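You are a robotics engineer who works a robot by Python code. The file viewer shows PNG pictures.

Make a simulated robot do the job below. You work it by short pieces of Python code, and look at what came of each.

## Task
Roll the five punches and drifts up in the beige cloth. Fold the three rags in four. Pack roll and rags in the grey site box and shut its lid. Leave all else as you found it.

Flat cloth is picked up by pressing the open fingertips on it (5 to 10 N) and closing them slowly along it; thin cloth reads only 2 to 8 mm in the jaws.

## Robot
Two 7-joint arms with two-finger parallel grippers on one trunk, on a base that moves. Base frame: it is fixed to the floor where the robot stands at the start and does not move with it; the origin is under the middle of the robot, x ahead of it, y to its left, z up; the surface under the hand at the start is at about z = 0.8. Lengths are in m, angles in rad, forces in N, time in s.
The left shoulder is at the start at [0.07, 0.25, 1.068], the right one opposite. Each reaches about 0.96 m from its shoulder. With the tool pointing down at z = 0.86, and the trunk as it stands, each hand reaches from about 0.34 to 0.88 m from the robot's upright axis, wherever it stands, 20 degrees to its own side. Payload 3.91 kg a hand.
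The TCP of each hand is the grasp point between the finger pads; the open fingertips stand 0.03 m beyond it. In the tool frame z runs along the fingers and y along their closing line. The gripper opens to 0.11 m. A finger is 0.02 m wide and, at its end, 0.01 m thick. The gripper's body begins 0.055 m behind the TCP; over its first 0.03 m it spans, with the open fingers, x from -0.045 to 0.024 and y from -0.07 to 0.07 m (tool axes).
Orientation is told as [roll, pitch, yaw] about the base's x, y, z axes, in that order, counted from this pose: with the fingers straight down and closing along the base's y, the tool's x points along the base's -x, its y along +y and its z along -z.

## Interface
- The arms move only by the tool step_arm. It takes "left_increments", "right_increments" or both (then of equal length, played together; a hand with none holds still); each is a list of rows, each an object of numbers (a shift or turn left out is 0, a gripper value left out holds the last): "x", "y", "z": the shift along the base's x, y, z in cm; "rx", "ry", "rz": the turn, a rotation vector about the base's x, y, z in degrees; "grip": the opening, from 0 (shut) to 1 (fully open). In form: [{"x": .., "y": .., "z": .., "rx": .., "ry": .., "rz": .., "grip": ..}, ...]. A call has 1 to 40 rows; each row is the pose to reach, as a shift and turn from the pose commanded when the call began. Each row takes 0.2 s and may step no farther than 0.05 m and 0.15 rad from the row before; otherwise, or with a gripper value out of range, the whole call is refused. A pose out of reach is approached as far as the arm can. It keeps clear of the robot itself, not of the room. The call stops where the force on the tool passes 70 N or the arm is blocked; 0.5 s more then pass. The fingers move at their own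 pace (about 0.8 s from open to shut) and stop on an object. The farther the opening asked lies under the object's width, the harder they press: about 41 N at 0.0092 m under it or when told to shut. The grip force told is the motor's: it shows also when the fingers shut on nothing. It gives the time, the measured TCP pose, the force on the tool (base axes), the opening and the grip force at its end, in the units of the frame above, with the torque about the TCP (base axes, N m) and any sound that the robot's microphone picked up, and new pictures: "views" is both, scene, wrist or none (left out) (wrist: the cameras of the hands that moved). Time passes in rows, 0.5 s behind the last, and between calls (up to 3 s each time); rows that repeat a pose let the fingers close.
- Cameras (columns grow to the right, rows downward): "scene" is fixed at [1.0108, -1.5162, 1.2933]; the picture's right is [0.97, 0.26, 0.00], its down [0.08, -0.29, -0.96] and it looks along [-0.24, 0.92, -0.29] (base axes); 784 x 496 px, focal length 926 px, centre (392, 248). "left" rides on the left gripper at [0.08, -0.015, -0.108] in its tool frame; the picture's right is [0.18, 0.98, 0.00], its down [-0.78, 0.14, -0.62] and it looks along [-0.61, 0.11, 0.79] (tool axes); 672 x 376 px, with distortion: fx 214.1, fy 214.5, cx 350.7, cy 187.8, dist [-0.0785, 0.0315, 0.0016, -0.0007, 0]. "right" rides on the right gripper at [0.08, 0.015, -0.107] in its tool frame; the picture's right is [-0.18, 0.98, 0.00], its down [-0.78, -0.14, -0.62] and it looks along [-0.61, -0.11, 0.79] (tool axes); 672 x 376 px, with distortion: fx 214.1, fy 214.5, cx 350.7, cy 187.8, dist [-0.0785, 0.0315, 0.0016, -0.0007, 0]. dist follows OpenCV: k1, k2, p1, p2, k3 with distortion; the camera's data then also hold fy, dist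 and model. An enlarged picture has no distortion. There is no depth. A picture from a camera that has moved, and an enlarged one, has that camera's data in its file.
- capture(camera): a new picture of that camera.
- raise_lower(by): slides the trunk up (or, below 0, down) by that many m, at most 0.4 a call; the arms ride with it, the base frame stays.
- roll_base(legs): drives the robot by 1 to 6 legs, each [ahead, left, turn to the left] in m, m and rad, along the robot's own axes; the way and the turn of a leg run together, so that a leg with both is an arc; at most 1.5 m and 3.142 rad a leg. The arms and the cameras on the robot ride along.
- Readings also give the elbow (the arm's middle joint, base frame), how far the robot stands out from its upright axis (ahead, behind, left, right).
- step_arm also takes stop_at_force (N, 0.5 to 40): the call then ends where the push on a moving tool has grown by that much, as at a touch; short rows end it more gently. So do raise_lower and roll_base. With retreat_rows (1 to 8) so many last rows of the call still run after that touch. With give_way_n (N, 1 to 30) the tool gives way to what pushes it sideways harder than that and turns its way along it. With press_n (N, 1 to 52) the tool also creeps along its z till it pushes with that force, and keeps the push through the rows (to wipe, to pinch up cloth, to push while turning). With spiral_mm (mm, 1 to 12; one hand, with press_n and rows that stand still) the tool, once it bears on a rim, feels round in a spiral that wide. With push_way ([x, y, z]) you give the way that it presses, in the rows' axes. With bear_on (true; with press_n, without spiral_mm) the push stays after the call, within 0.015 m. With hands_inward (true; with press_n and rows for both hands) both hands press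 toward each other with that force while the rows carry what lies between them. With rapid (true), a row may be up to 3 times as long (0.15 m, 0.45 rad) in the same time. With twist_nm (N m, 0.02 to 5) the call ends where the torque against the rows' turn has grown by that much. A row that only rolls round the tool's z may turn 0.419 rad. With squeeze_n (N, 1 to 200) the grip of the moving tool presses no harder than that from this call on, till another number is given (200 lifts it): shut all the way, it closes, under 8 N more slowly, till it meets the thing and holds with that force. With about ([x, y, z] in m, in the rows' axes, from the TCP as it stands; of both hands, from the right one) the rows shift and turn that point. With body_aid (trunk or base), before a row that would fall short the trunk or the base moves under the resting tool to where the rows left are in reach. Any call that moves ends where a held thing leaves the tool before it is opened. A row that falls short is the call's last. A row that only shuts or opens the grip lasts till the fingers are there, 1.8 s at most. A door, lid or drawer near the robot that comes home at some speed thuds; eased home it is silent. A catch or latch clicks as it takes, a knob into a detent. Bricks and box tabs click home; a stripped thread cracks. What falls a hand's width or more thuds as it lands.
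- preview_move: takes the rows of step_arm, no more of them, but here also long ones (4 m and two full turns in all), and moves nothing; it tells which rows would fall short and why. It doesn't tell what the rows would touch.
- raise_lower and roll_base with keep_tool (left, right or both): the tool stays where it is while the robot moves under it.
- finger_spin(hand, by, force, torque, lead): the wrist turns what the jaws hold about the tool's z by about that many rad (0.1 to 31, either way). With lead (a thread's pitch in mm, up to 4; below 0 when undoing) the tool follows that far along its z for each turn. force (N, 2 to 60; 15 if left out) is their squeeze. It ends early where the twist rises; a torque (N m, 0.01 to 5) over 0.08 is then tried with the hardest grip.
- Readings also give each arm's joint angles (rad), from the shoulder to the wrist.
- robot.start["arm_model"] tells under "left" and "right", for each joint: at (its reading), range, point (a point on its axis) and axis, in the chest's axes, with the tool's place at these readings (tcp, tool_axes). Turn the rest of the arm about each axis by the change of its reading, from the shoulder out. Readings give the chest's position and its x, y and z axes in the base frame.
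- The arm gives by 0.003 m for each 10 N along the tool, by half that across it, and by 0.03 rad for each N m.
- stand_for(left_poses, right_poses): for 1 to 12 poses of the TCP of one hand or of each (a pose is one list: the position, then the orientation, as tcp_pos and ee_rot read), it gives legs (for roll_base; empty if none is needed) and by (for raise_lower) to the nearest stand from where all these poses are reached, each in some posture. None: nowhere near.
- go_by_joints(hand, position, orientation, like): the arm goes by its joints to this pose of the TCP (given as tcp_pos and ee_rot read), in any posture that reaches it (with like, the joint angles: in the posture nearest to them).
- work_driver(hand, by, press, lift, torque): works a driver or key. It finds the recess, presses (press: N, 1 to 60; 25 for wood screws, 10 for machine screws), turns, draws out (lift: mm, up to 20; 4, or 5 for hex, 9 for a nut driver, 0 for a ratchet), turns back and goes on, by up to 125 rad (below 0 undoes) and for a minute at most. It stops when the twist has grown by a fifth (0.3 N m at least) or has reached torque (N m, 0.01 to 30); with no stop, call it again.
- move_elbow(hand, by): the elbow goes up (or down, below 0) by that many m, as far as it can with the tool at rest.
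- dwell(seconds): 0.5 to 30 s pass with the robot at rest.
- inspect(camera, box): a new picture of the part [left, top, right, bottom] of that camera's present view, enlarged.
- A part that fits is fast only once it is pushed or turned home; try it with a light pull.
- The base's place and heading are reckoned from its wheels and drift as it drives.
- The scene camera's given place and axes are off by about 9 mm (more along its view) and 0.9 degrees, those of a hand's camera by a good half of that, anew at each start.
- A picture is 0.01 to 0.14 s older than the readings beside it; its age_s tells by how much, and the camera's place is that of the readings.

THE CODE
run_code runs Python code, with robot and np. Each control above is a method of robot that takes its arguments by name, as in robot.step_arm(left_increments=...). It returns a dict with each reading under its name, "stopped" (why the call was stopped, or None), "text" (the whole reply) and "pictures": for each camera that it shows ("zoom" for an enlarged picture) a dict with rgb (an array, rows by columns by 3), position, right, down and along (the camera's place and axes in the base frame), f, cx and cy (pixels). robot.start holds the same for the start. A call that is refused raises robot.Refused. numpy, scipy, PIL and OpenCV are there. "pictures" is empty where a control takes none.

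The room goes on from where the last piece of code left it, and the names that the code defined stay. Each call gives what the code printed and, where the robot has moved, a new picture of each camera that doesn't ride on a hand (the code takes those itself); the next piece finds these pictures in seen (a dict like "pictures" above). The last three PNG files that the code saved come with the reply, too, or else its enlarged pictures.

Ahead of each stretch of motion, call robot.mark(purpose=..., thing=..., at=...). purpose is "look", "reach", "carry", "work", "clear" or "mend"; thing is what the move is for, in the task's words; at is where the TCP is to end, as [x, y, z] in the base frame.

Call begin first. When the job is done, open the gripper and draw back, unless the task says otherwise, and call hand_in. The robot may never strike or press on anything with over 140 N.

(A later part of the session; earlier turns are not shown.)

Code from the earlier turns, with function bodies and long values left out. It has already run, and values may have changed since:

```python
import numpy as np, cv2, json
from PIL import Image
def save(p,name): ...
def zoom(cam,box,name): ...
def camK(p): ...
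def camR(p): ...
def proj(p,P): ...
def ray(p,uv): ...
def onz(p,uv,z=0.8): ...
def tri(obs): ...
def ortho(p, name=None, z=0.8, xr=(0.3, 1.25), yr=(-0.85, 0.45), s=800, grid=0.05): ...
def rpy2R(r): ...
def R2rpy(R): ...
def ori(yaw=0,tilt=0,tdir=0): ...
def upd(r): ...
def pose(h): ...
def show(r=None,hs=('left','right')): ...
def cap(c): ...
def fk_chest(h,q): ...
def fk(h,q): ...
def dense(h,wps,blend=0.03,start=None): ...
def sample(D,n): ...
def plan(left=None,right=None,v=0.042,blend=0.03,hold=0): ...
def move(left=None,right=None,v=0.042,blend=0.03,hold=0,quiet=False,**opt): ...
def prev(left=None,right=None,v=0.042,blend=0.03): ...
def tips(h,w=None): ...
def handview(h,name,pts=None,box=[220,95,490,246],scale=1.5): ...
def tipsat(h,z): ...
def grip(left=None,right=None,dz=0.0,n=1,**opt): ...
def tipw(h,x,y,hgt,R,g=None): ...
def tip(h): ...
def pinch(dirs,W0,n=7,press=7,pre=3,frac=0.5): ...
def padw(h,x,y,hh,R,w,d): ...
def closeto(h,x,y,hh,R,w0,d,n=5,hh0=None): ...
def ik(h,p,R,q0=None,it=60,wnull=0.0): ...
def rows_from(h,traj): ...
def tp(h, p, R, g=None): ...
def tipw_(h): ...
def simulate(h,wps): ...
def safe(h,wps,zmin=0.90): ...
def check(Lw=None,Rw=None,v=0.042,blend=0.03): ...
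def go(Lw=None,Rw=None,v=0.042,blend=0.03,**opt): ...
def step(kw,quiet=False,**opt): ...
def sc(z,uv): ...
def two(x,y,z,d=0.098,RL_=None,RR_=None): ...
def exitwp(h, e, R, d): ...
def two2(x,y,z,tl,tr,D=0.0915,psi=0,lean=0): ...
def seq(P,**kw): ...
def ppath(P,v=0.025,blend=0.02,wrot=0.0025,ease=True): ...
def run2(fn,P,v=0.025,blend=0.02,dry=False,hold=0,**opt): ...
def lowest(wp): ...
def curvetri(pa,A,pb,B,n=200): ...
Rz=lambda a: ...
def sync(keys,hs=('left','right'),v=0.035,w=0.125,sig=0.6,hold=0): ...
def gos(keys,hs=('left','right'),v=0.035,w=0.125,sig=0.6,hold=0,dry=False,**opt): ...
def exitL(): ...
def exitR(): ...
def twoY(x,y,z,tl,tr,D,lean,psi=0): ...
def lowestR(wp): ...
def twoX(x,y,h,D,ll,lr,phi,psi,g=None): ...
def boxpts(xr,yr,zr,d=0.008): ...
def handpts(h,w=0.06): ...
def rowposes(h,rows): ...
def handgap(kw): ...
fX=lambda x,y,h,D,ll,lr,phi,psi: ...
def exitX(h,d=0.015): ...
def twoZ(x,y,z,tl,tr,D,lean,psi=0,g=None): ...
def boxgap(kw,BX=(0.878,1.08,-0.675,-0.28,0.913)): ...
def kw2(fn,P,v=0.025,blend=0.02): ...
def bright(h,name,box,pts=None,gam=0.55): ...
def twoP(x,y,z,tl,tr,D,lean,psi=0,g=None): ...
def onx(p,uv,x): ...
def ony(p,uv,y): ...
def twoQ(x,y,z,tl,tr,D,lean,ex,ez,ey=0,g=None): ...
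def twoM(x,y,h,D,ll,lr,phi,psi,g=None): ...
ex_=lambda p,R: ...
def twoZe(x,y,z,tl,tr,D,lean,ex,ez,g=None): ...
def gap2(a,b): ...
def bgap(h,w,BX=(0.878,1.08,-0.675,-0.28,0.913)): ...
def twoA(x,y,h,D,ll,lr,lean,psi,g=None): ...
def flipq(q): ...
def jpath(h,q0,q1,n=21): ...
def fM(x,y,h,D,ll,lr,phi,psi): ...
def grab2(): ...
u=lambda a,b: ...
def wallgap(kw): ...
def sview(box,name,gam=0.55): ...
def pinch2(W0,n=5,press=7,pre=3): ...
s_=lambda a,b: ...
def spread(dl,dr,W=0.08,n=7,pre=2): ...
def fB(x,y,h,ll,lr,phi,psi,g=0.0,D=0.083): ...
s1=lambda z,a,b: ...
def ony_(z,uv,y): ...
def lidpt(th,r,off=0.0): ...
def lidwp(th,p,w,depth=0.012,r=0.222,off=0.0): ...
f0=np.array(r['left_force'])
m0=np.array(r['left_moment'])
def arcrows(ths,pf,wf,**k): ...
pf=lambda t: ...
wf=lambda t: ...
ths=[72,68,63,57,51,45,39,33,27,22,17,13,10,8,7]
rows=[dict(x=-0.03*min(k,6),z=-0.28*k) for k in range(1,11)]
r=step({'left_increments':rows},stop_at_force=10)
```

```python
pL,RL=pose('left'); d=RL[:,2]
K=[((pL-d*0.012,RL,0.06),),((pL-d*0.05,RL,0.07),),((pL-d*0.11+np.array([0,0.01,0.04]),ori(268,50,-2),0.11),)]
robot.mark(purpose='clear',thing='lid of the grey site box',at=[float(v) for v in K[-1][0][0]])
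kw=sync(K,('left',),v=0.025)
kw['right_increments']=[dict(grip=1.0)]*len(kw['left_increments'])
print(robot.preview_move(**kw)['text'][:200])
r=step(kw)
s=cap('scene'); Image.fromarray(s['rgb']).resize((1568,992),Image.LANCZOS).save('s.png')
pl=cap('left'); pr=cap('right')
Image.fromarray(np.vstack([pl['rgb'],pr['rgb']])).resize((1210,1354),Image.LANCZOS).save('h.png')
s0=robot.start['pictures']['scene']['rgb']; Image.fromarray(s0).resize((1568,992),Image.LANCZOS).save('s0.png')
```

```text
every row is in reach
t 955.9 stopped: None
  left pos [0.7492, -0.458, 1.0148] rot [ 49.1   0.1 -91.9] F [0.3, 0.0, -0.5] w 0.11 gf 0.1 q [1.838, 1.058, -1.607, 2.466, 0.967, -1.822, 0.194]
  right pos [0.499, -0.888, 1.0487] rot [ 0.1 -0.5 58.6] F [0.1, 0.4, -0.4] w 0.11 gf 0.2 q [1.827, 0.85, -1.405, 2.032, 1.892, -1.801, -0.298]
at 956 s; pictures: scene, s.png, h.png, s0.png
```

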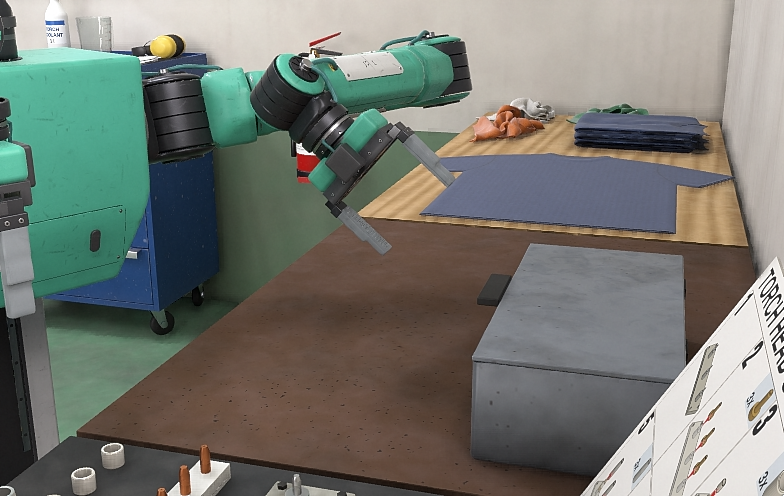

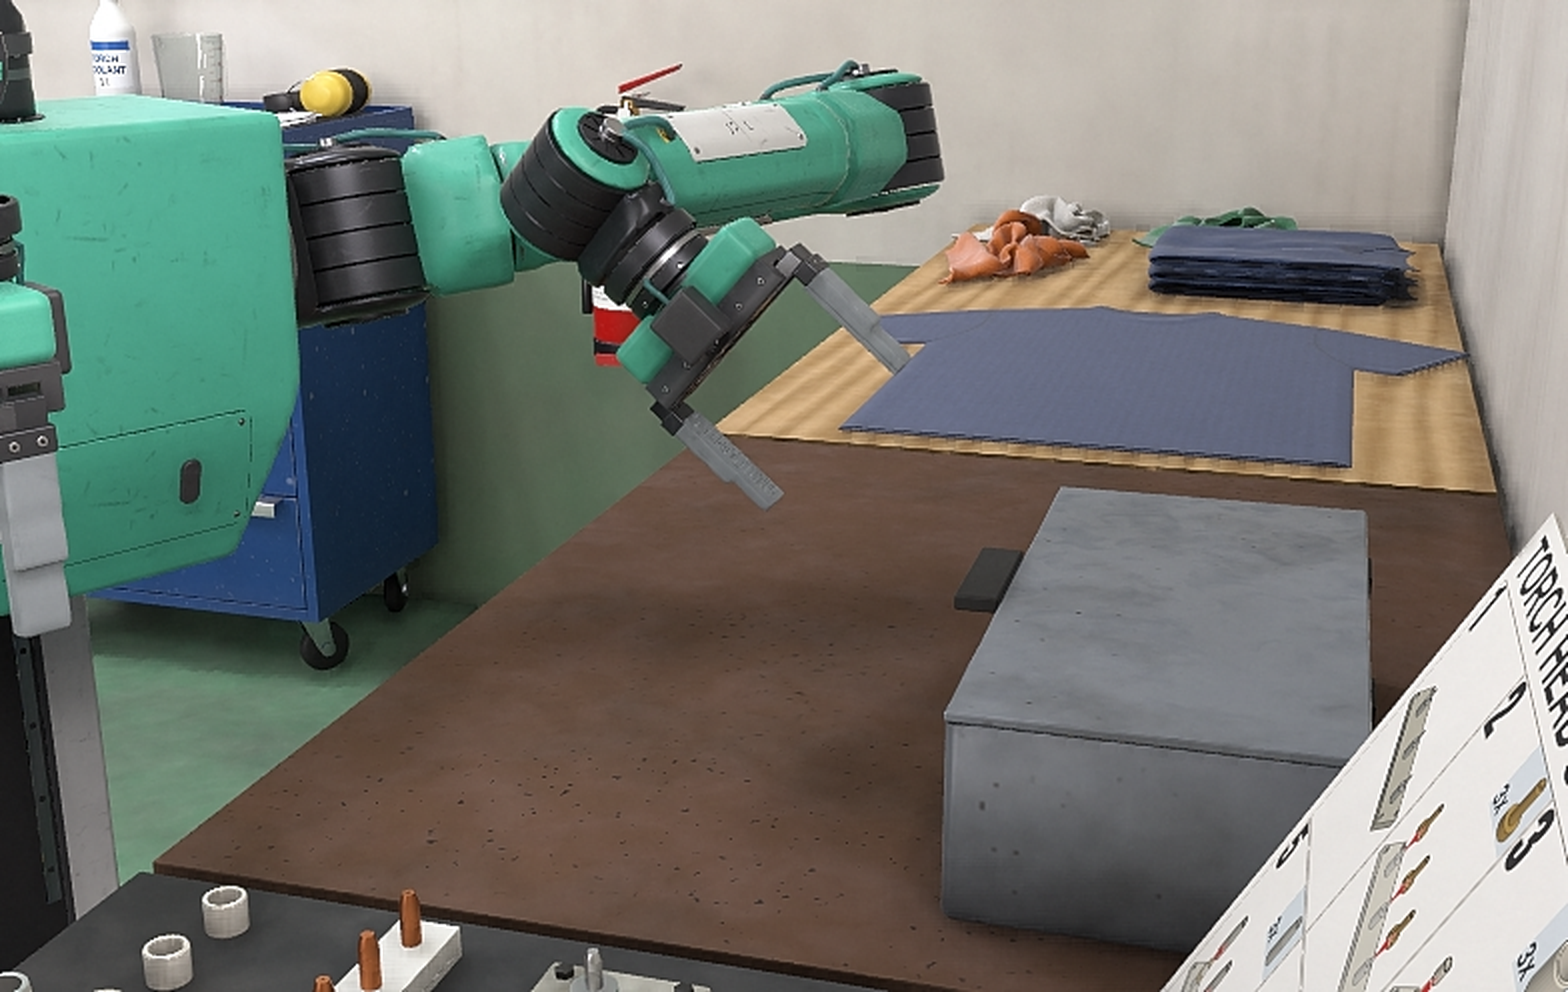

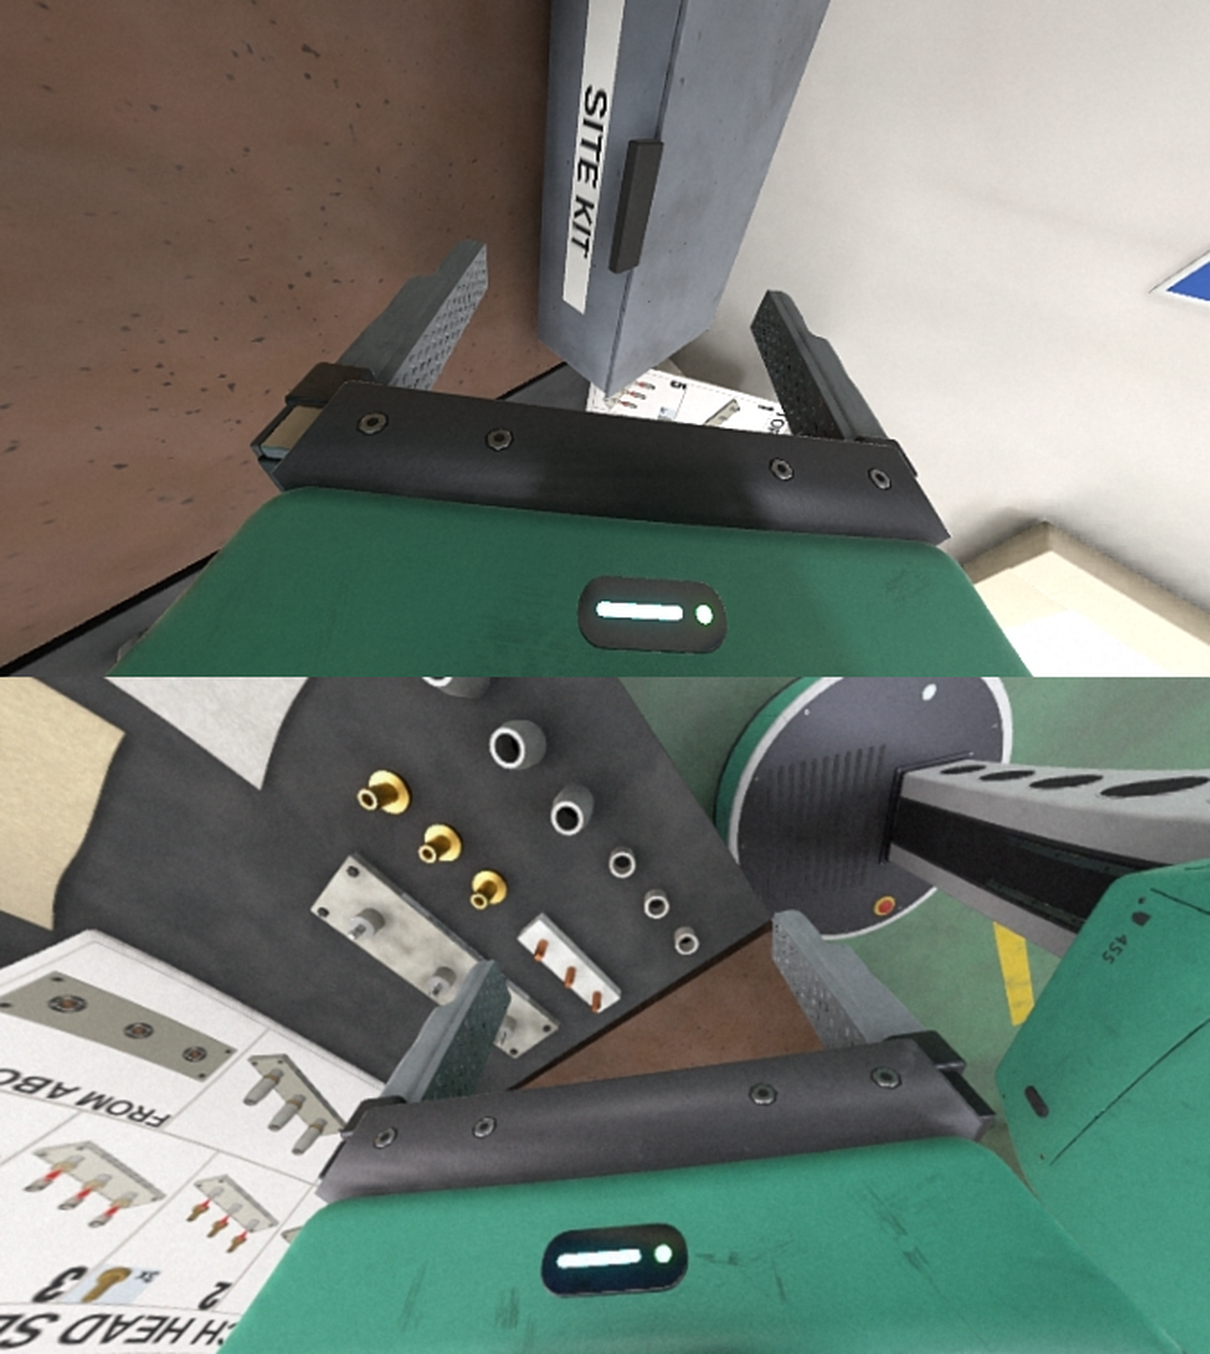

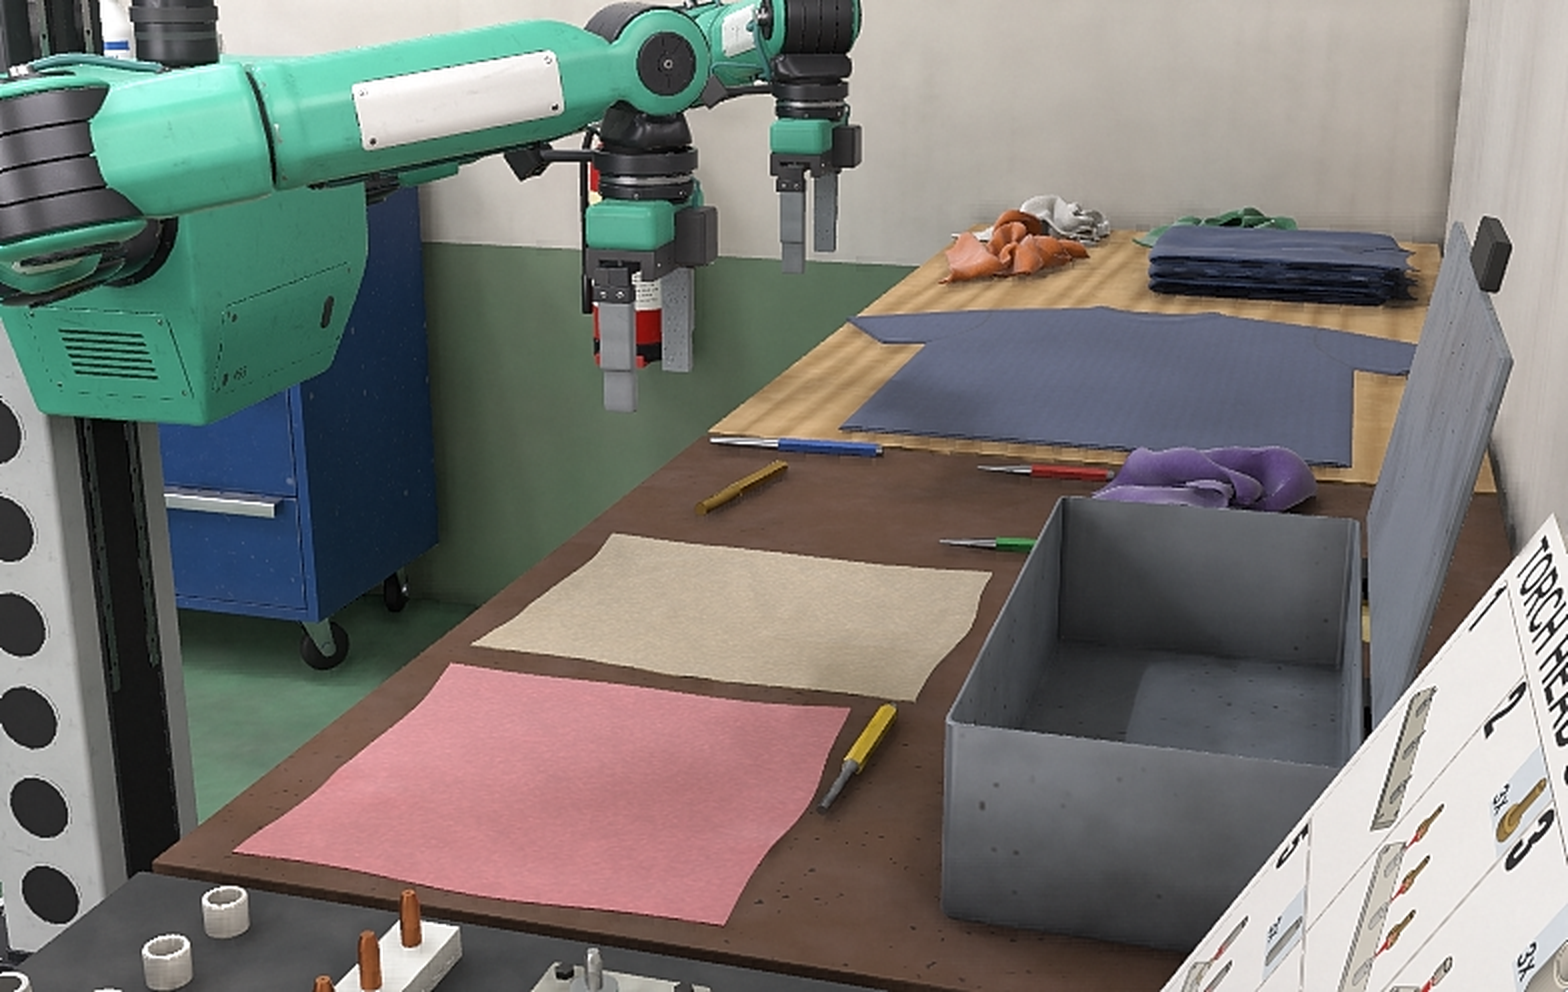

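Request:
hand_in()

```text
Handed in.
```

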